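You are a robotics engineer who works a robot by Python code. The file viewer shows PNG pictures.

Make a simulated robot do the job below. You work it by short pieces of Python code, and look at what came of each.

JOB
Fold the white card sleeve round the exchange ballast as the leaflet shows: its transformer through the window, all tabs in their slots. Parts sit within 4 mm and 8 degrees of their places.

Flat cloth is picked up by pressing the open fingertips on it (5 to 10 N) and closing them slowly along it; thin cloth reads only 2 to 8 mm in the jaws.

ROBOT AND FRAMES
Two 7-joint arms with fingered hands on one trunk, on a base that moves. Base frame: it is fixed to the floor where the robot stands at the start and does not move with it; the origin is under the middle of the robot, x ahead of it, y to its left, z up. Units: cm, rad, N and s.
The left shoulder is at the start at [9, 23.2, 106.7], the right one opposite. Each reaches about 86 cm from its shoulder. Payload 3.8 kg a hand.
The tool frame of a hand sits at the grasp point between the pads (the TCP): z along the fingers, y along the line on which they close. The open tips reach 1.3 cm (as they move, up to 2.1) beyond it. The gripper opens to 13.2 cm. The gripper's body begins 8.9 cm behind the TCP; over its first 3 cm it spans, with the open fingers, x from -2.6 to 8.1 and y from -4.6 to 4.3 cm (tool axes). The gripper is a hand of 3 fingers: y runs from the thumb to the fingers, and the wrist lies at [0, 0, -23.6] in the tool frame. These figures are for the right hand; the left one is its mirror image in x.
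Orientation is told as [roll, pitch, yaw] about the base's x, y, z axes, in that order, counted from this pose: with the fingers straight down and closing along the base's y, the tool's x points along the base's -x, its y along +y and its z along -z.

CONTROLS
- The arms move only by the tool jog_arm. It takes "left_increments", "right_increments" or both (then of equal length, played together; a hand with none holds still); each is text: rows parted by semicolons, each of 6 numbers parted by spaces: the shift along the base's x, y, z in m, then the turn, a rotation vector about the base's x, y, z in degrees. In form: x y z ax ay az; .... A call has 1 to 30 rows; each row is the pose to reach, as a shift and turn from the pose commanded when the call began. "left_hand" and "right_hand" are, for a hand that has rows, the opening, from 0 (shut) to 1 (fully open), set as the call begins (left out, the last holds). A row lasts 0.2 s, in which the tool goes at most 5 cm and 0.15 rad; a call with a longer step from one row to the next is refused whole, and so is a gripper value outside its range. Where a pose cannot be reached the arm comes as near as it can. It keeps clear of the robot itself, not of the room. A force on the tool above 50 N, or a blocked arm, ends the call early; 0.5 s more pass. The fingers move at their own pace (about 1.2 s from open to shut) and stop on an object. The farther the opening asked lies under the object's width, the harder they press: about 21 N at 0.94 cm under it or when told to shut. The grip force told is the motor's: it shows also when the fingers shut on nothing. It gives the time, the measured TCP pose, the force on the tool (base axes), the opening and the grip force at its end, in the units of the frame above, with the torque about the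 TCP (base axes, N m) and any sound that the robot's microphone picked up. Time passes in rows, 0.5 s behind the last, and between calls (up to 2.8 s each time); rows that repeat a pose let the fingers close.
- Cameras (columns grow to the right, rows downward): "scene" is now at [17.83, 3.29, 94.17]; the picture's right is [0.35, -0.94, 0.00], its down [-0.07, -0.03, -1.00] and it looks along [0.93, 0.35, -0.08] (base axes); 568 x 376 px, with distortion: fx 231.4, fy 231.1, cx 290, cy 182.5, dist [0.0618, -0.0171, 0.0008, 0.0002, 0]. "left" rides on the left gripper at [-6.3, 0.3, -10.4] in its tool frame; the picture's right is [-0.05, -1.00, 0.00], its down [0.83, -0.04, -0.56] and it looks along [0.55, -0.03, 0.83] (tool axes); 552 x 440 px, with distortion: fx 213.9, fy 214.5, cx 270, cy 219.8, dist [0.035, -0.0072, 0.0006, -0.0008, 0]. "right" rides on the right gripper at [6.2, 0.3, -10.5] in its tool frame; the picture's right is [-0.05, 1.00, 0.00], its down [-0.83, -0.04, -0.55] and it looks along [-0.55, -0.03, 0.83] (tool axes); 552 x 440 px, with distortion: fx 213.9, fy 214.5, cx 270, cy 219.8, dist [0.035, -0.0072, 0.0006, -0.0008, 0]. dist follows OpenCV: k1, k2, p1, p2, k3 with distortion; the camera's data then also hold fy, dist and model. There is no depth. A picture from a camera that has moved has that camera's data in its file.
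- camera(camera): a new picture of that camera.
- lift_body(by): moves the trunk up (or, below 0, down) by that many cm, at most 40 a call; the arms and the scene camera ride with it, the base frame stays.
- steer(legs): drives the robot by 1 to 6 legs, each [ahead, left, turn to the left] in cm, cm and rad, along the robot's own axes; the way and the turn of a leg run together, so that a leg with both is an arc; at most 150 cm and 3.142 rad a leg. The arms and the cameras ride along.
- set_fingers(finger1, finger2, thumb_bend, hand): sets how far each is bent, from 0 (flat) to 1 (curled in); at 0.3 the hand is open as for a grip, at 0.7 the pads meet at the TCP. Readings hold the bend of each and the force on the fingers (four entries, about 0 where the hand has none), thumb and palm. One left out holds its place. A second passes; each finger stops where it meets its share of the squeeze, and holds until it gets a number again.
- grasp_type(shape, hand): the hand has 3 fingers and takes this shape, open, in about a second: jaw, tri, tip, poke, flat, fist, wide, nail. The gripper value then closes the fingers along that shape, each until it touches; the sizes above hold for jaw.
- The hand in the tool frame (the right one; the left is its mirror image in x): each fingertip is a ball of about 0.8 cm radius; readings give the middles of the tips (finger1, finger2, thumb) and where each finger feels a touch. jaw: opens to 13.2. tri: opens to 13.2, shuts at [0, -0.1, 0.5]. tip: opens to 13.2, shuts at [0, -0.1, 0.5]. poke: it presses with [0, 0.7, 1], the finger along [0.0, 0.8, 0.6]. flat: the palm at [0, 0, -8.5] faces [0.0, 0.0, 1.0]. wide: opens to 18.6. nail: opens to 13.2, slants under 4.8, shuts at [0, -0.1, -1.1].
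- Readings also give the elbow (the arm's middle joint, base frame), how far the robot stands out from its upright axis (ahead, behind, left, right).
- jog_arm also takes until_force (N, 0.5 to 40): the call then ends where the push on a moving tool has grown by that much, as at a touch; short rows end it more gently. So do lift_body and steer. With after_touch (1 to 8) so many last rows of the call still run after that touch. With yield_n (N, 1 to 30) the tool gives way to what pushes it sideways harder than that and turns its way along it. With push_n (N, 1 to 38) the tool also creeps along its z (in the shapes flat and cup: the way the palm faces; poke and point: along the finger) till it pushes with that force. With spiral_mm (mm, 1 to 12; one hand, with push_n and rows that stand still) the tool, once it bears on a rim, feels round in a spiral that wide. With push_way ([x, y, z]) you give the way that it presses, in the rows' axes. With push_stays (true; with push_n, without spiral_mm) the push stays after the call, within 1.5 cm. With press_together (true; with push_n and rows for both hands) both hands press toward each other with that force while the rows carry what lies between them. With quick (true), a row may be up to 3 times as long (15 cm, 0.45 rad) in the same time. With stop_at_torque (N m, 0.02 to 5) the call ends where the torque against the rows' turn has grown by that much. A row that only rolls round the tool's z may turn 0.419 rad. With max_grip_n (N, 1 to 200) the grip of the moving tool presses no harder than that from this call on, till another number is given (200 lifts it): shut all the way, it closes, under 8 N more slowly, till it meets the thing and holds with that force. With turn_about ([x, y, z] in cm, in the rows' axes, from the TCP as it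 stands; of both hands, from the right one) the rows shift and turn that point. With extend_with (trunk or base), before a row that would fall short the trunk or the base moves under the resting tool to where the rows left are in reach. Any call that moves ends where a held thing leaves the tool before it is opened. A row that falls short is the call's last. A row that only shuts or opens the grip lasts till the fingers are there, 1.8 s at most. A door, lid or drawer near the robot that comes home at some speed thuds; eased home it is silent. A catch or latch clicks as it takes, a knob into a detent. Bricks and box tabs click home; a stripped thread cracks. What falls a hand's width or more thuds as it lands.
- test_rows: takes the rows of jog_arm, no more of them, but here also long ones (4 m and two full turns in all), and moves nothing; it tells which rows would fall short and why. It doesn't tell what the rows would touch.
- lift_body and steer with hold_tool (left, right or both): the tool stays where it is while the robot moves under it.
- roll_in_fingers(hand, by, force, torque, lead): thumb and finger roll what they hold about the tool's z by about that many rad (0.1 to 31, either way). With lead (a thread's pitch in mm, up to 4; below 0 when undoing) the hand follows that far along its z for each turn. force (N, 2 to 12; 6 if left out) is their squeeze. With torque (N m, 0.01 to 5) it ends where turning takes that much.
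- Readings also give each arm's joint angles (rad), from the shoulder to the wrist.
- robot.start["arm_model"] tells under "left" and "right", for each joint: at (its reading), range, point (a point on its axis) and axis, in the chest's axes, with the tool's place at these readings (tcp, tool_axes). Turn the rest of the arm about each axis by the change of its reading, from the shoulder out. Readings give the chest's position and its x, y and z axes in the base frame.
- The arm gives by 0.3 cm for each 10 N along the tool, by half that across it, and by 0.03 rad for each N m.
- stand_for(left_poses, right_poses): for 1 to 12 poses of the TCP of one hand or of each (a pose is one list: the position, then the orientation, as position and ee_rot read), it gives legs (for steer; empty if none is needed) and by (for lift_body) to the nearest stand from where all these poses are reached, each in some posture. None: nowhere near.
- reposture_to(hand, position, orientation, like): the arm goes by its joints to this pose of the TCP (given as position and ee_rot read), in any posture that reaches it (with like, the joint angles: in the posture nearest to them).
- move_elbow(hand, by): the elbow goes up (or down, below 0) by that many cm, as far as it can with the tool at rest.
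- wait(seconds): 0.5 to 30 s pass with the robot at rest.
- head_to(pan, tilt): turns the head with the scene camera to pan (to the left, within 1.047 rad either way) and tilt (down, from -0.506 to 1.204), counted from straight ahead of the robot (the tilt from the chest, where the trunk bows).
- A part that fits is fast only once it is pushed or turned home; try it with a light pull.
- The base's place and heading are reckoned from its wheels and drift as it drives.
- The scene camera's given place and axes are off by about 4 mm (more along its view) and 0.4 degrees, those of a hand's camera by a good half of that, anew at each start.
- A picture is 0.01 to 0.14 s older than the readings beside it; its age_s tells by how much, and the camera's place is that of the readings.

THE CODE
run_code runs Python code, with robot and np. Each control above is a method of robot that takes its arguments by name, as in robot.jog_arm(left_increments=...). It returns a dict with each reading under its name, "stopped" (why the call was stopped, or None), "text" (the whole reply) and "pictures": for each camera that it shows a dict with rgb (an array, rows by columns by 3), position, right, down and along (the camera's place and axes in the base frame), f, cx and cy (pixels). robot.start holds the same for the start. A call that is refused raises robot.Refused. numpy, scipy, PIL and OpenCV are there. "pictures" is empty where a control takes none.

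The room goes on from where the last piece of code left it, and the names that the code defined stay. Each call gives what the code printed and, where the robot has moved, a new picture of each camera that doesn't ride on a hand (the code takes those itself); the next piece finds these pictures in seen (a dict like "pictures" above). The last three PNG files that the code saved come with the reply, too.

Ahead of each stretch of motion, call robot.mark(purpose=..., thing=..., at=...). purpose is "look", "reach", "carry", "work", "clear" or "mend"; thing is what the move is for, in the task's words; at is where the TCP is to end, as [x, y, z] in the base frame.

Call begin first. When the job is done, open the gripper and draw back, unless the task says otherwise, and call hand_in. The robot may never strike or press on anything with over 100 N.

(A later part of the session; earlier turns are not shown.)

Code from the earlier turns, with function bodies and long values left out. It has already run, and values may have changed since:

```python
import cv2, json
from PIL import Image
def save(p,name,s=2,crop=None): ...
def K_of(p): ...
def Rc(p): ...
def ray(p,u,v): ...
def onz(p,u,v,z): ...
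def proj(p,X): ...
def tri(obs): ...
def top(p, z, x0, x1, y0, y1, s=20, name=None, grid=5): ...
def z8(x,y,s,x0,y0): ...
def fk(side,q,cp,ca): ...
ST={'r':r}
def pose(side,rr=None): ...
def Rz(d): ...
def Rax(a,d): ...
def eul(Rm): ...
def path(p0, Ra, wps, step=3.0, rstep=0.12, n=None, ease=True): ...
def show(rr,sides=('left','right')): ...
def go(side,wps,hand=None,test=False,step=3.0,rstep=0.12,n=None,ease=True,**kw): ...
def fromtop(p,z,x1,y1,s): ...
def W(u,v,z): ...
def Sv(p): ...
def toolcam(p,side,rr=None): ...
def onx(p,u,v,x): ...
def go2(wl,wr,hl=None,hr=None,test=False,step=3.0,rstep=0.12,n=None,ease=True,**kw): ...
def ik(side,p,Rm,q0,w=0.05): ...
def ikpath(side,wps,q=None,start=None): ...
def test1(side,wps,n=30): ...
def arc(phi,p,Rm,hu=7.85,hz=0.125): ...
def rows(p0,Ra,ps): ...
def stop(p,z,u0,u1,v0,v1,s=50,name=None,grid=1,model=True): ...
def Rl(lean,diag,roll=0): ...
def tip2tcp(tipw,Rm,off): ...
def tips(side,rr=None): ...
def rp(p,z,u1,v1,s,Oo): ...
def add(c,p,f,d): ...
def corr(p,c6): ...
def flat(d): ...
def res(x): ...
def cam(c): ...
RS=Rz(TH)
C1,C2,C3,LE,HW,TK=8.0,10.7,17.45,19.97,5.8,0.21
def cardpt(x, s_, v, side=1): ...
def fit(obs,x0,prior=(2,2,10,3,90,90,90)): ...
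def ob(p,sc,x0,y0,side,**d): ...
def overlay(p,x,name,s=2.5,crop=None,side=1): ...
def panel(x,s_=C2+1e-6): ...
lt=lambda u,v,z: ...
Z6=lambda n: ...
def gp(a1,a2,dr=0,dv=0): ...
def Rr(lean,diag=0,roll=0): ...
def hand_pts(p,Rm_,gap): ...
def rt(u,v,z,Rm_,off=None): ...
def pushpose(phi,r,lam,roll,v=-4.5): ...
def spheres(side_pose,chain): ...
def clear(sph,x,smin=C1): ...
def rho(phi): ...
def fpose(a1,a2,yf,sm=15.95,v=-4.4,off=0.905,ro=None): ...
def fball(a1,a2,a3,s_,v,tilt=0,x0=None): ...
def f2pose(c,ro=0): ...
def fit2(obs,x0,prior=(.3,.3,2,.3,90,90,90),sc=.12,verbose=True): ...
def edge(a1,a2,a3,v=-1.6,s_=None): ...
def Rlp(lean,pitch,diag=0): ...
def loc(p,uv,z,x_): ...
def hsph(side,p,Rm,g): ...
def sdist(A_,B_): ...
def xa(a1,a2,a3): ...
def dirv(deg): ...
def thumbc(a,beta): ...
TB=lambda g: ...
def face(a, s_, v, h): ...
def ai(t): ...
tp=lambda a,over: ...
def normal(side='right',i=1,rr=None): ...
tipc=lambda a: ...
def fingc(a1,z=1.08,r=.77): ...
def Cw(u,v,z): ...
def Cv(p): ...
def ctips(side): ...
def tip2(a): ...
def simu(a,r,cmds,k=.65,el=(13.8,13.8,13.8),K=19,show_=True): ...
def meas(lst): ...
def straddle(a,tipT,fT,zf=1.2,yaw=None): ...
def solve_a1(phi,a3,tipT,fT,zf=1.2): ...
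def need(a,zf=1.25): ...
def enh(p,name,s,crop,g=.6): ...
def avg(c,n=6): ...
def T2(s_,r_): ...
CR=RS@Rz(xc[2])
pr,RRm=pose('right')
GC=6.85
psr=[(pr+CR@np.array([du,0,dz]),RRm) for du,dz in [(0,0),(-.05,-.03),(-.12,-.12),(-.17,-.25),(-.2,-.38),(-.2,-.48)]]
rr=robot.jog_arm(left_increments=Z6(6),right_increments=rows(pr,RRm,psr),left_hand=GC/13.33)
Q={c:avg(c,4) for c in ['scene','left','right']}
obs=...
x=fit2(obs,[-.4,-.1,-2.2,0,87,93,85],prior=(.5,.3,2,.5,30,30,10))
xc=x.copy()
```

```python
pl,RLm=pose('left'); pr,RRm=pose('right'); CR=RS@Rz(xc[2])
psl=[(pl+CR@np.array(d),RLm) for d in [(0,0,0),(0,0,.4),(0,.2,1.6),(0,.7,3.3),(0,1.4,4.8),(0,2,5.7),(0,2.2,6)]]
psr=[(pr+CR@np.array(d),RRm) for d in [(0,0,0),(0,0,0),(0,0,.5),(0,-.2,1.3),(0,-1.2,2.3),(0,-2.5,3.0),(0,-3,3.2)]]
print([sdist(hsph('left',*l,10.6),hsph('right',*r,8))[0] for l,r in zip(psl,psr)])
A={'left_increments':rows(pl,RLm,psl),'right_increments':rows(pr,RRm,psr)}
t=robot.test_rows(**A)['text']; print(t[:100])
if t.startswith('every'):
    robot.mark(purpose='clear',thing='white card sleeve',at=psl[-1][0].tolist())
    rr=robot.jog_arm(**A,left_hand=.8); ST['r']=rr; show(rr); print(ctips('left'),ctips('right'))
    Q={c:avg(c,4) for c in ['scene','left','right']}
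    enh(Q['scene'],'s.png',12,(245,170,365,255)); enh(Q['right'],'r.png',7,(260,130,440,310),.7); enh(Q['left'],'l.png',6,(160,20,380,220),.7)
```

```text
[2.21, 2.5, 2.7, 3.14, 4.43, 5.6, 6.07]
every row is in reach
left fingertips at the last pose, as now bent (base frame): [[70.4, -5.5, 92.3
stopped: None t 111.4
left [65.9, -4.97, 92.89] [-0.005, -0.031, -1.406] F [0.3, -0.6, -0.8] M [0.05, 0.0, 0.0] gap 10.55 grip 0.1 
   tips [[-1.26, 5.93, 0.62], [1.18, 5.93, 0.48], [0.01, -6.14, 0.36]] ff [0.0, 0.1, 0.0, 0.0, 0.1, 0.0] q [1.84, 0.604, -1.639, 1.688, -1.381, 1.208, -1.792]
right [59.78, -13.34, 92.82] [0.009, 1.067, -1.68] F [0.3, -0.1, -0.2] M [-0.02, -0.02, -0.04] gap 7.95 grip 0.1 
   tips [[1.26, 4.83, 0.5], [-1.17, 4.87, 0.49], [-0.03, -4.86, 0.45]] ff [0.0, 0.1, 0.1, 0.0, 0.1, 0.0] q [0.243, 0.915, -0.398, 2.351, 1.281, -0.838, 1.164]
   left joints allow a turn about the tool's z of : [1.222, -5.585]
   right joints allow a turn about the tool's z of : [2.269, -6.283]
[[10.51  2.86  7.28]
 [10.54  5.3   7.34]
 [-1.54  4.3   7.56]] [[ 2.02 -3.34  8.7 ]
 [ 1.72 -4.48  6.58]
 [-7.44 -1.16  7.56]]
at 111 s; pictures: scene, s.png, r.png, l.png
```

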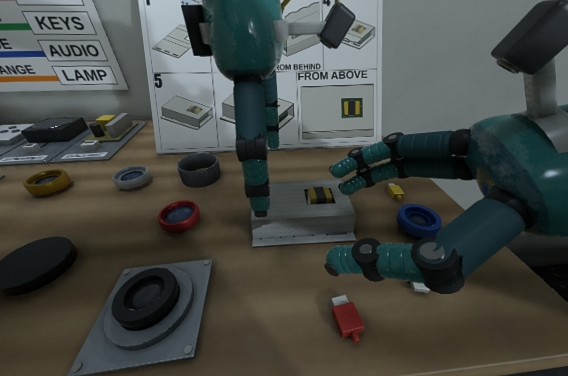

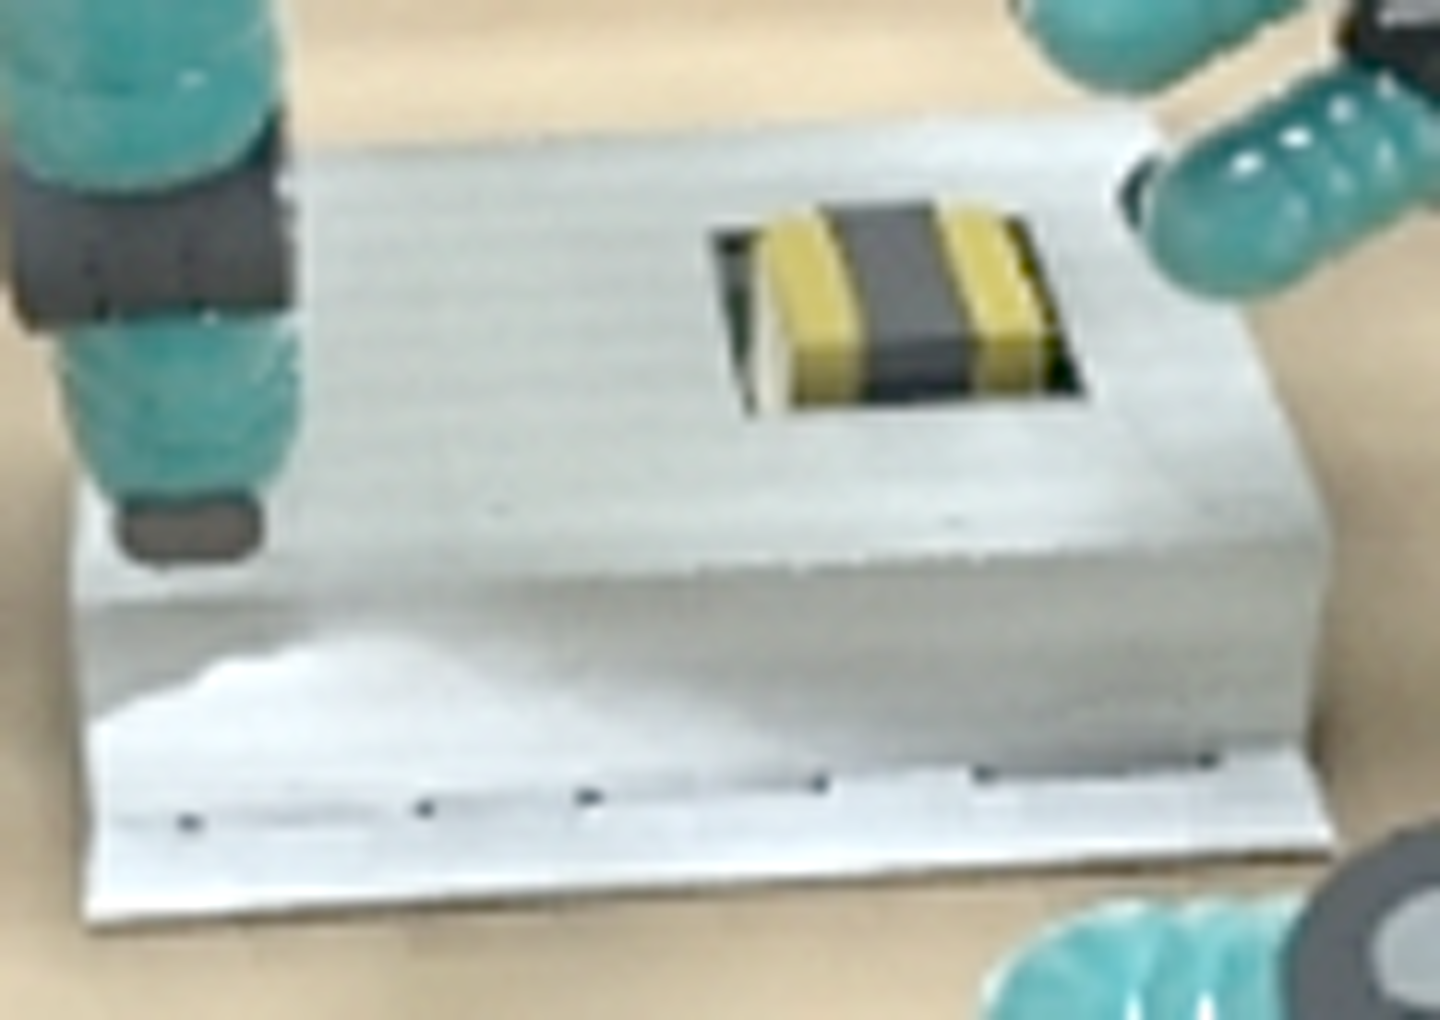

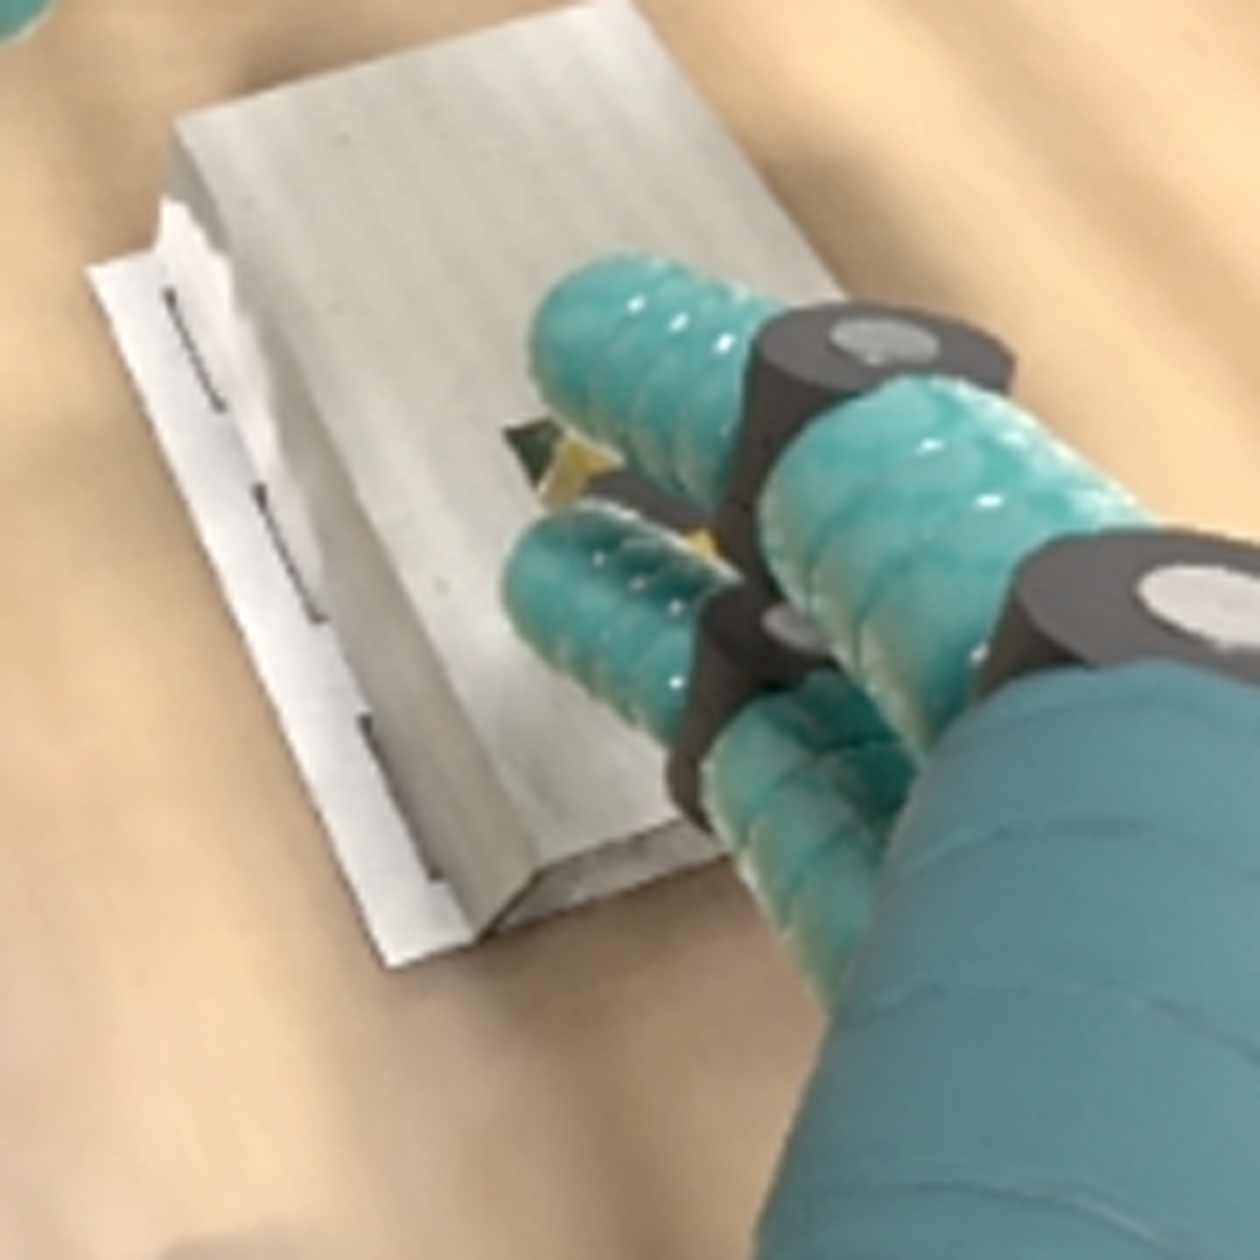

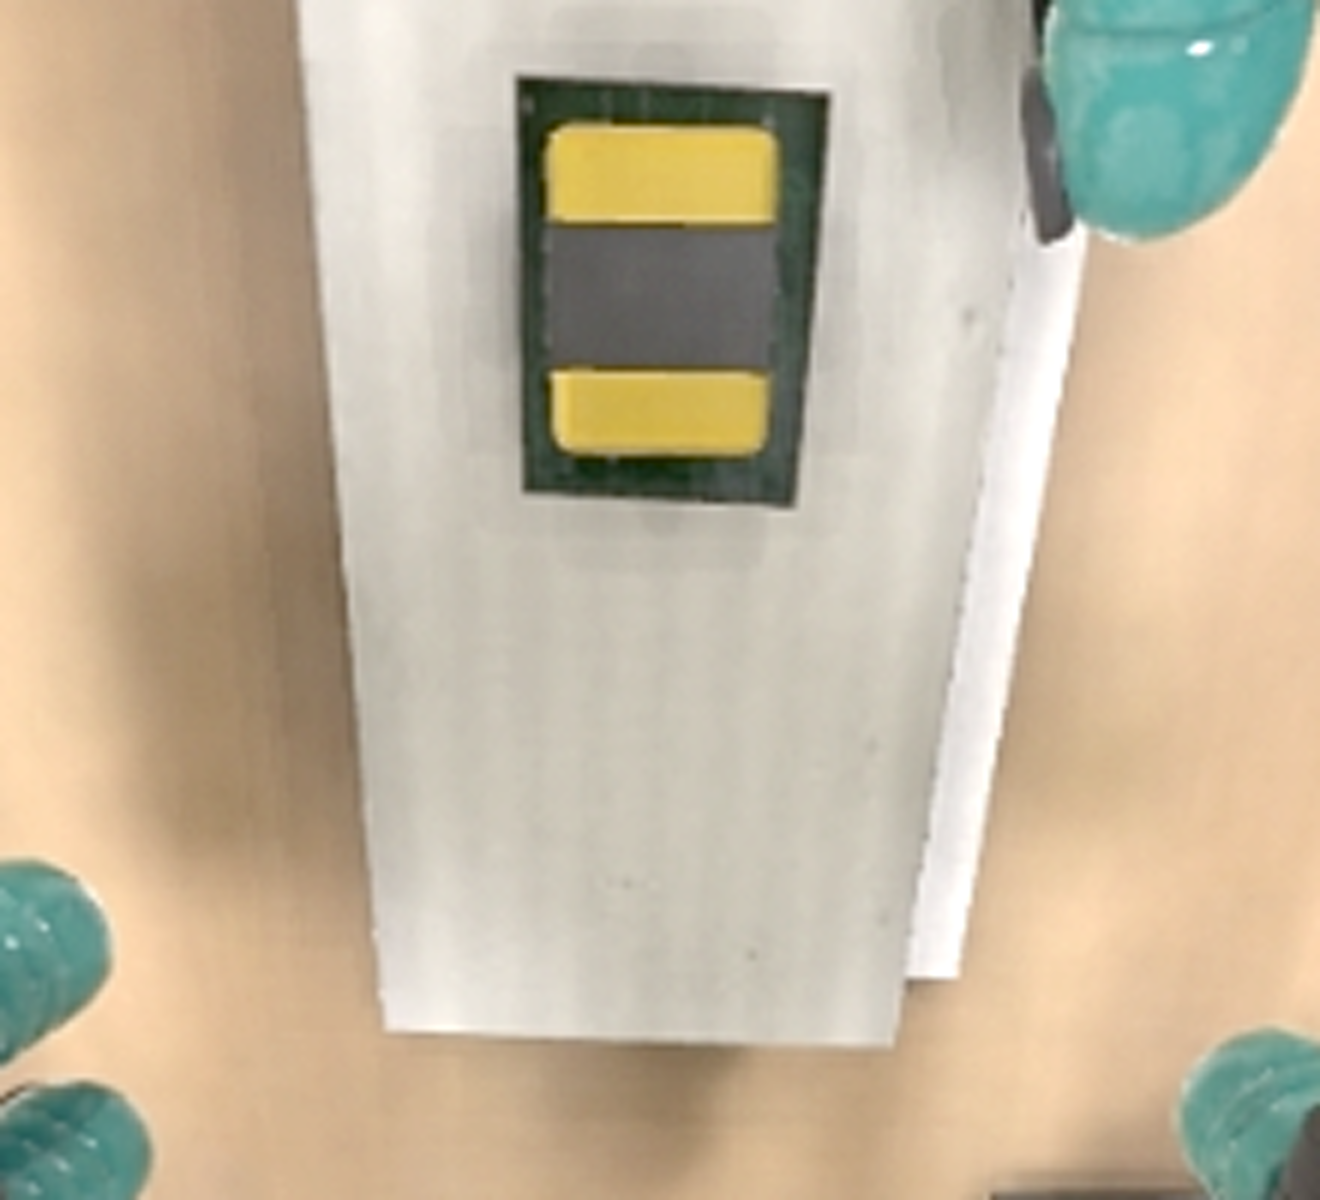

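```python
print(pose('left'), pose('right'))
print(CR)
print(ctips('left'), ctips('right'))
print(ST['r']['text'])
```

```text
(array([65.9 , -4.97, 92.89]), array([[-1.63972600e-01,  9.86464882e-01,  1.52477583e-04],
       [ 9.85977837e-01,  1.63896495e-01, -3.13949793e-02],
       [-3.09950351e-02, -4.99757687e-03, -9.99507045e-01]])) (array([ 59.78, -13.34,  92.82]), array([[ 0.05261375,  0.99314394,  0.10438823],
       [ 0.479878  , -0.11681709,  0.86952336],
       [ 0.87575619,  0.00434472, -0.48273411]]))
[[ 0.98417854 -0.17717956  0.        ]
 [ 0.17717956  0.98417854  0.        ]
 [ 0.          0.          1.        ]]
[[10.51  2.86  7.28]
 [10.54  5.3   7.34]
 [-1.54  4.3   7.56]] [[ 2.02 -3.34  8.7 ]
 [ 1.72 -4.48  6.58]
 [-7.44 -1.16  7.56]]
clock: 111.4
left_position: [65.9, -4.97, 92.89]
left_ee_rot: [-0.005, -0.031, -1.406]
left_force: [0.3, -0.6, -0.8]
left_moment: [0.05, 0.0, 0.0]
left_finger_gap: 10.55
left_grip_force: 0.1
left_shape: jaw
left_bend: [0.38, 0.38, 0.38]
left_finger forces: [0.0, 0.1, 0.0, 0.0, 0.1, 0.0]
left_fingertips: [[-1.26, 5.93, 0.62], [1.18, 5.93, 0.48], [0.01, -6.14, 0.36]]
left_joint angles: [1.84, 0.604, -1.639, 1.688, -1.381, 1.208, -1.792]
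left_elbow: [53.05, 20.78, 125.71]
right_position: [59.78, -13.34, 92.82]
right_ee_rot: [0.009, 1.067, -1.68]
right_force: [0.3, -0.1, -0.2]
right_moment: [-0.02, -0.02, -0.04]
right_finger_gap: 7.95
right_grip_force: 0.1
right_shape: nail
right_bend: [0.46, 0.46, 0.46]
right_finger forces: [0.0, 0.1, 0.1, 0.0, 0.1, 0.0]
right_fingertips: [[1.26, 4.83, 0.5], [-1.17, 4.87, 0.49], [-0.03, -4.86, 0.45]]
right_joint angles: [0.243, 0.915, -0.398, 2.351, 1.281, -0.838, 1.164]
right_elbow: [42.89, -59.16, 97.75]
left joints allow a turn about the tool's z of: [1.222, -5.585]
right joints allow a turn about the tool's z of: [2.269, -6.283]
trunk travel left (down, up): [-47.9, 0.2]
robot x, y, heading: [25.39, -13.54, 0.217]
stands out: [49.3, 28.0, 34.1, 56.3]
chest position: [23.57, -13.84, 118.26]
chest axes: [[0.9678, 0.2143, -0.1324], [-0.2162, 0.9764, 0.0], [0.1293, 0.0286, 0.9912]]
head pan, tilt: [-0.122, 0.618]
at 111 s; pictures: none, as the robot has not moved
```

```python
pl,Rl=pose('left'); pr,Rr=pose('right')
wl=[(pl+CR@np.array([-1,3,4.5]),Rl),(pl+CR@np.array([-3,11,8]),Rl)]
wr=[(pr+CR@np.array([0.5,-4,3.5]),Rr),(pr+CR@np.array([2,-10,6]),Rr)]
go2(wl,wr,test=True)
print(wl[-1][0],wr[-1][0])
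P={c:cam(c) for c in ('scene','left','right')}
for c in P:
    Image.fromarray(cv2.resize(P[c]['rgb'],None,fx=2,fy=2,interpolation=cv2.INTER_CUBIC)).save(f'/tmp/fin_{c}.png')
```

```text
7 every row is in reach
left fingertips at the last pose, as now bent (base frame): [[67.2, 5.1, 100.2], [66.8, 7.4, 100.2], [55.0, 4.3, 100.4]]
right fingertips at the last pose, as now bent (base frame): [[68.4, -22.4, 99.5], [68.2, -23.6, 97.4], [58.7, -21.9, 98.4]]
[ 60.99848924   5.3244253  100.89      ] [ 63.52015266 -22.82742632  98.82      ]
at 111 s; pictures: scene, fin_scene.png, fin_left.png, fin_right.png
```

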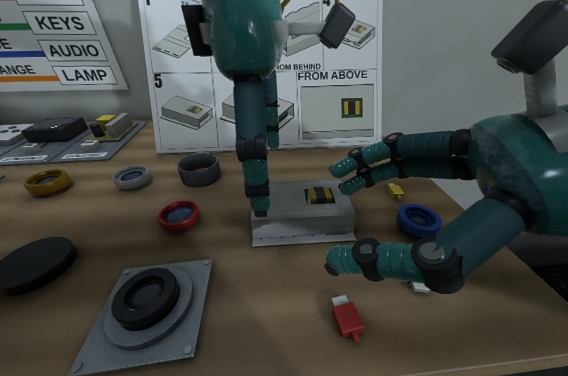

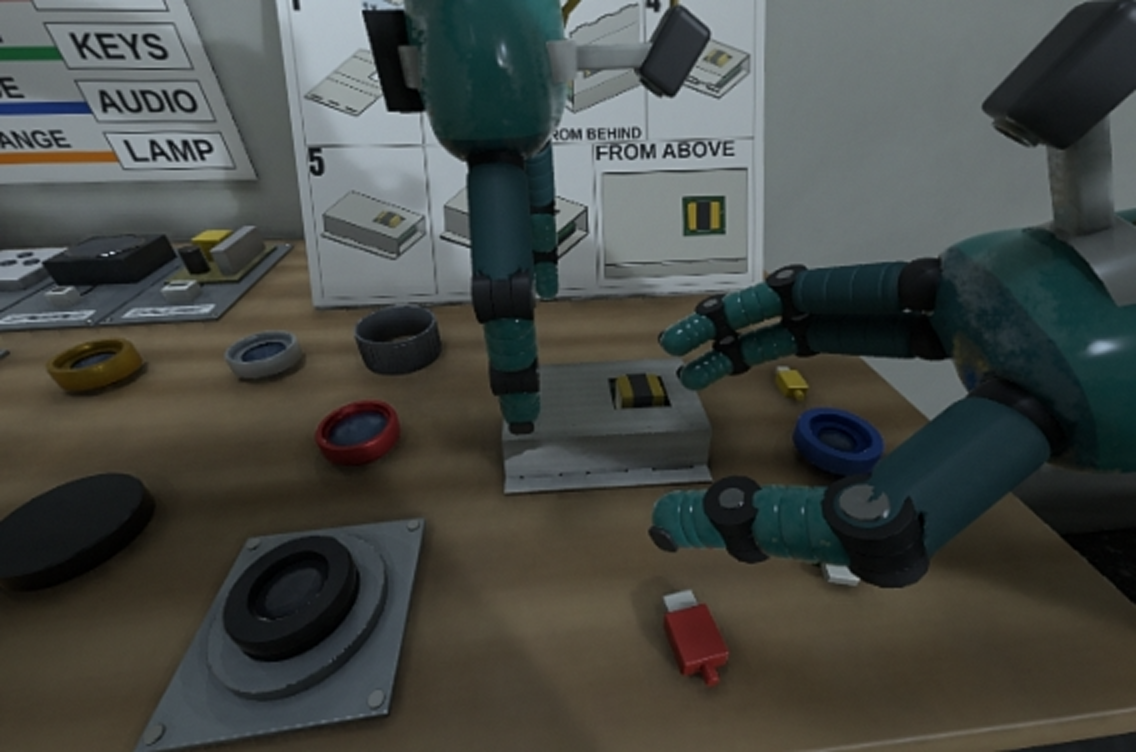

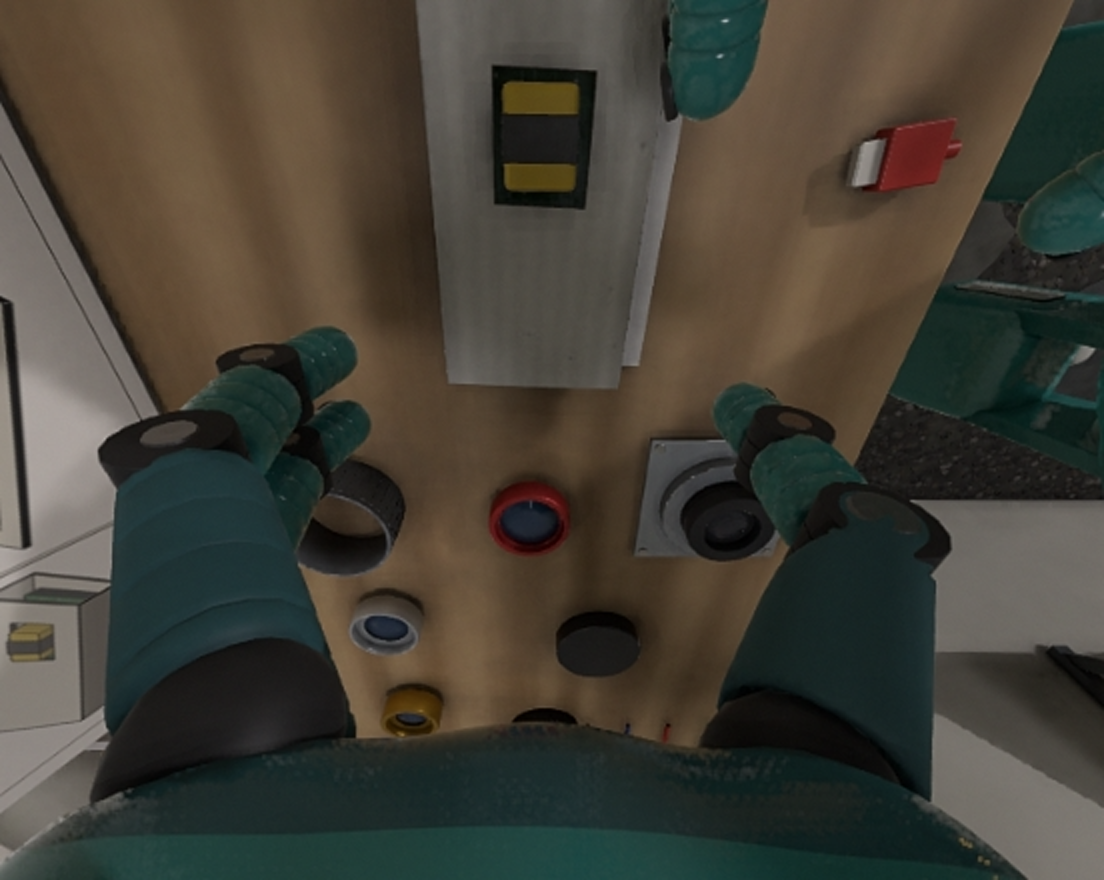

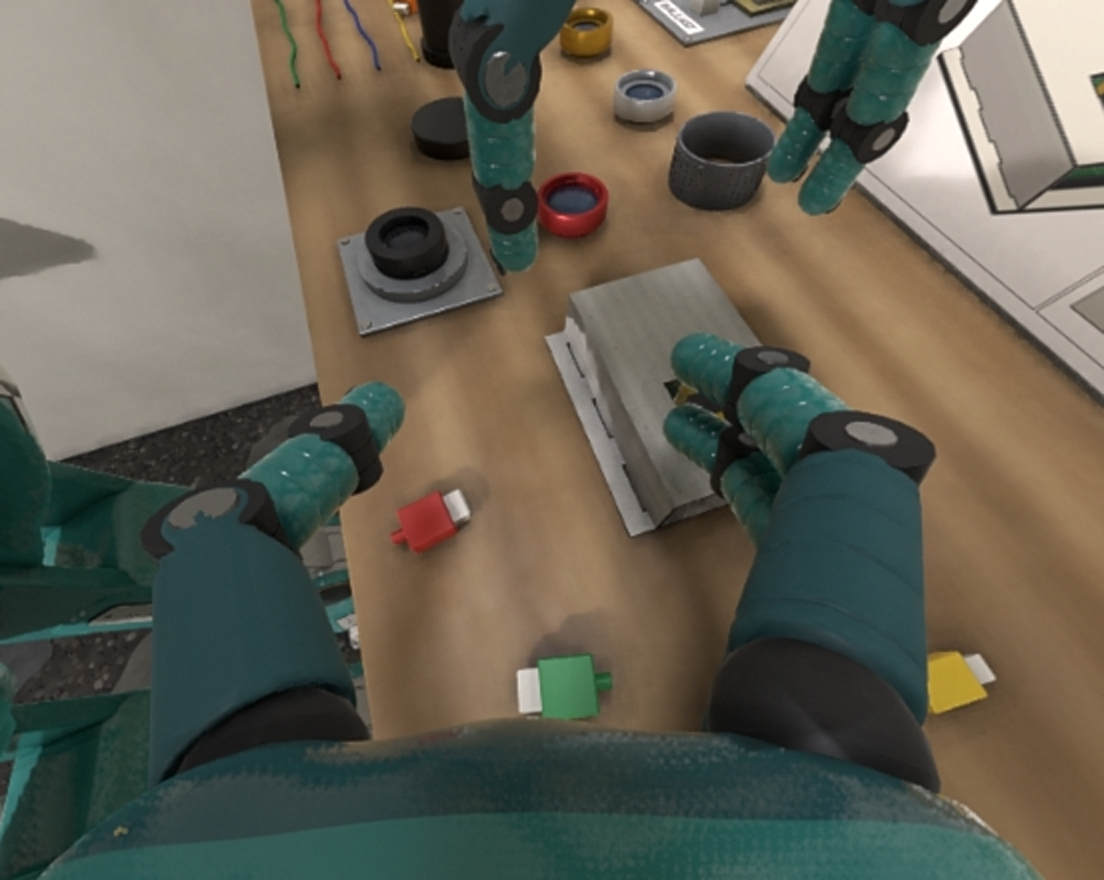

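```python
robot.mark(purpose='clear',thing='white card sleeve',at=[float(v) for v in wl[-1][0].round(1)])
rr=go2(wl,wr,hl=1.0,hr=1.0)
Q={c:avg(c,4) for c in ('scene','left','right')}
enh(Q['scene'],'/tmp/fin_scene.png',7,(230,160,380,265),g=.8)
for c in ('left','right'):
    Image.fromarray(cv2.resize(np.asarray(Q[c]['rgb']).astype(np.uint8),None,fx=2,fy=2,interpolation=cv2.INTER_CUBIC)).save(f'/tmp/fin_{c}.png')
```

```text
stopped: None t 113.2
left [61.18, 5.27, 100.88] [-0.005, -0.031, -1.406] F [0.3, 0.5, -0.1] M [0.0, 0.0, 0.02] gap 13.12 grip 0.0 
   tips [[-1.19, 7.44, 0.51], [1.18, 7.43, 0.43], [0.03, -7.53, 0.47]] ff [0.0, 0.0, 0.0, 0.0, 0.0, 0.0] q [1.909, 1.007, -1.578, 1.988, -1.283, 1.307, -1.88]
right [63.51, -22.99, 98.66] [0.009, 1.067, -1.68] F [-0.1, 0.7, -0.9] M [-0.01, 0.02, 0.01] gap 13.22 grip 0.0 
   tips [[1.19, 7.41, 0.62], [-1.2, 7.45, 0.48], [0.01, -7.56, 0.43]] ff [0.1, 0.1, 0.0, 0.0, 0.0, 0.1] q [0.11, 1.14, -0.023, 2.271, 1.815, -0.908, 0.869]
   left joints allow a turn about the tool's z of : [1.047, -5.411]
   right joints allow a turn about the tool's z of : [2.967, -3.84]
at 113 s; pictures: scene, fin_scene.png, fin_left.png, fin_right.png
```

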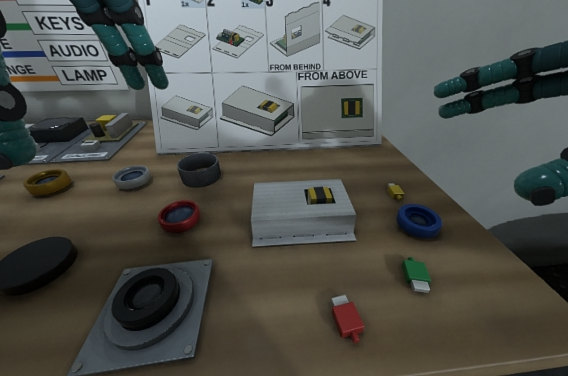

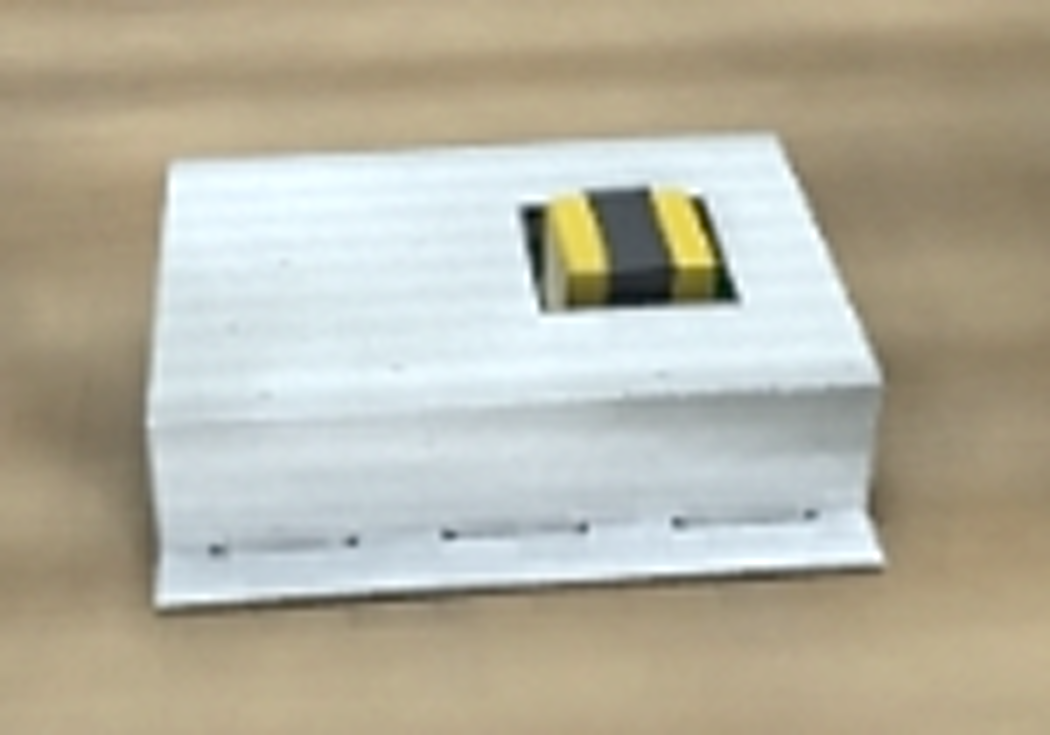

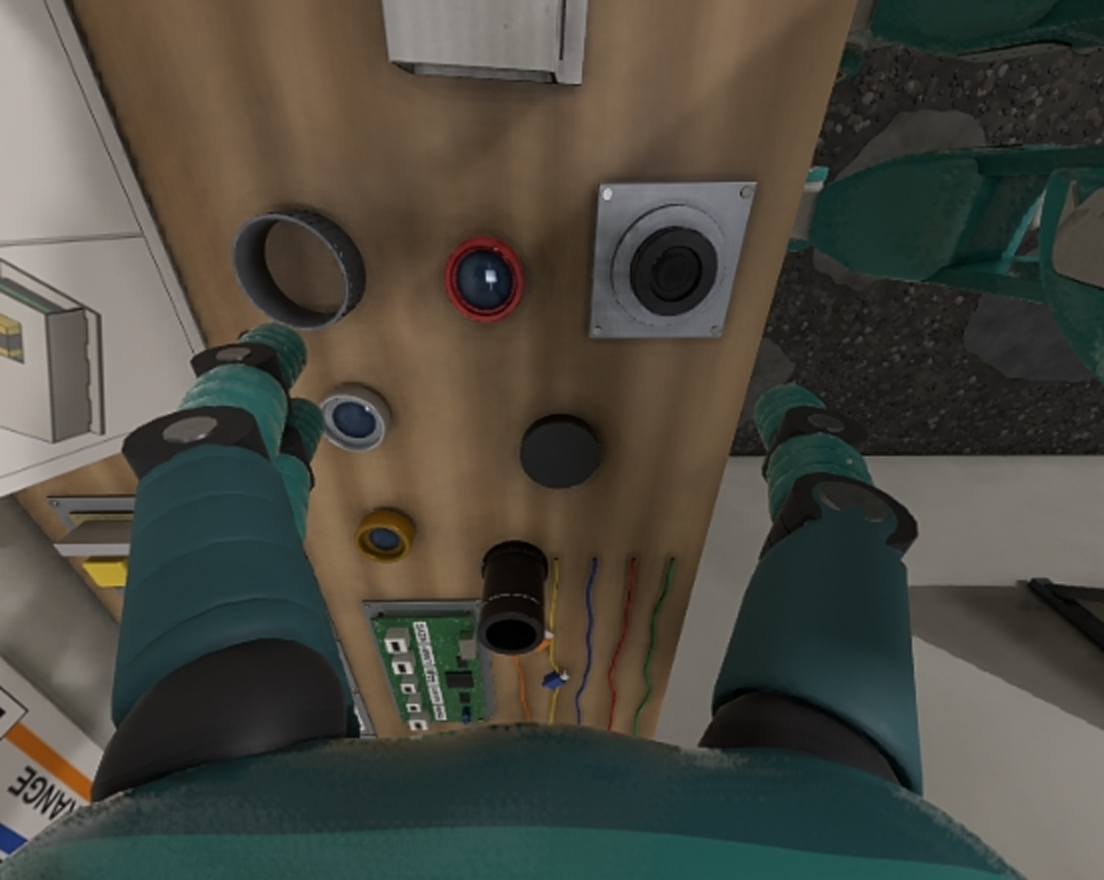

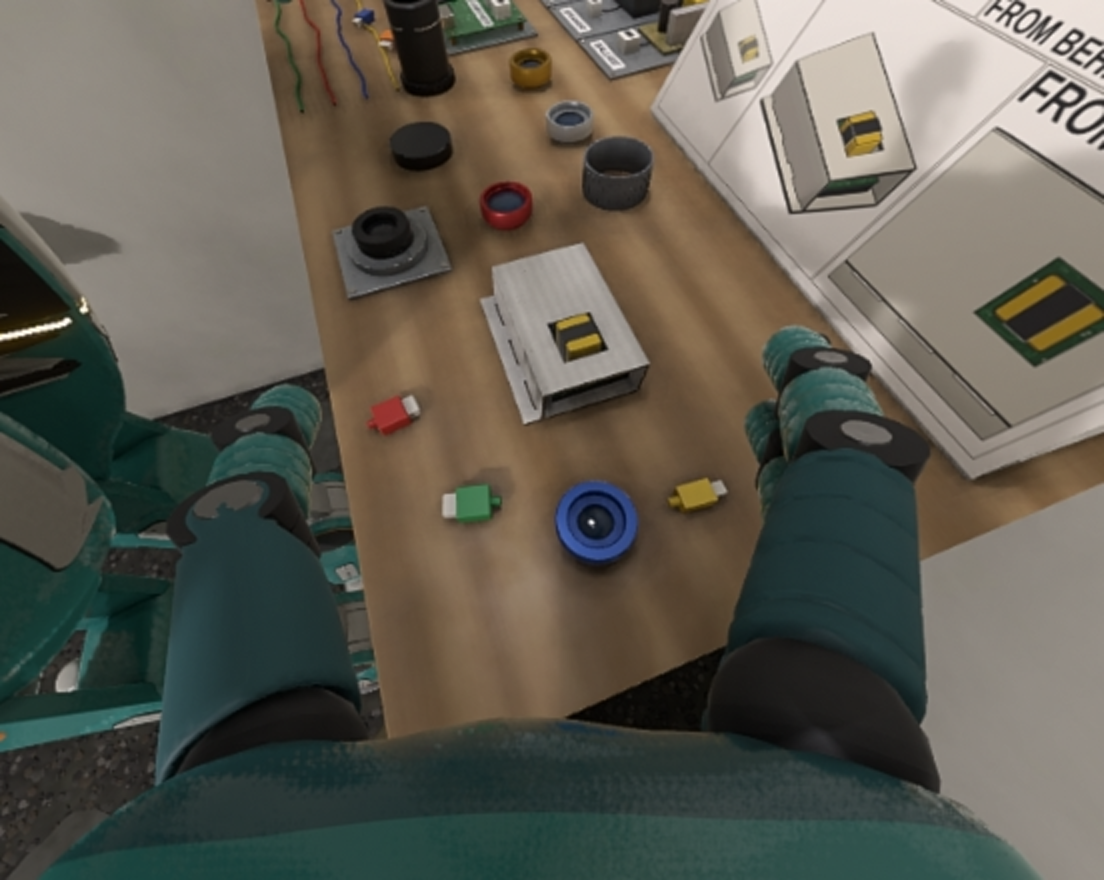

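Request:
hand_in()

```text
Handed in.
```

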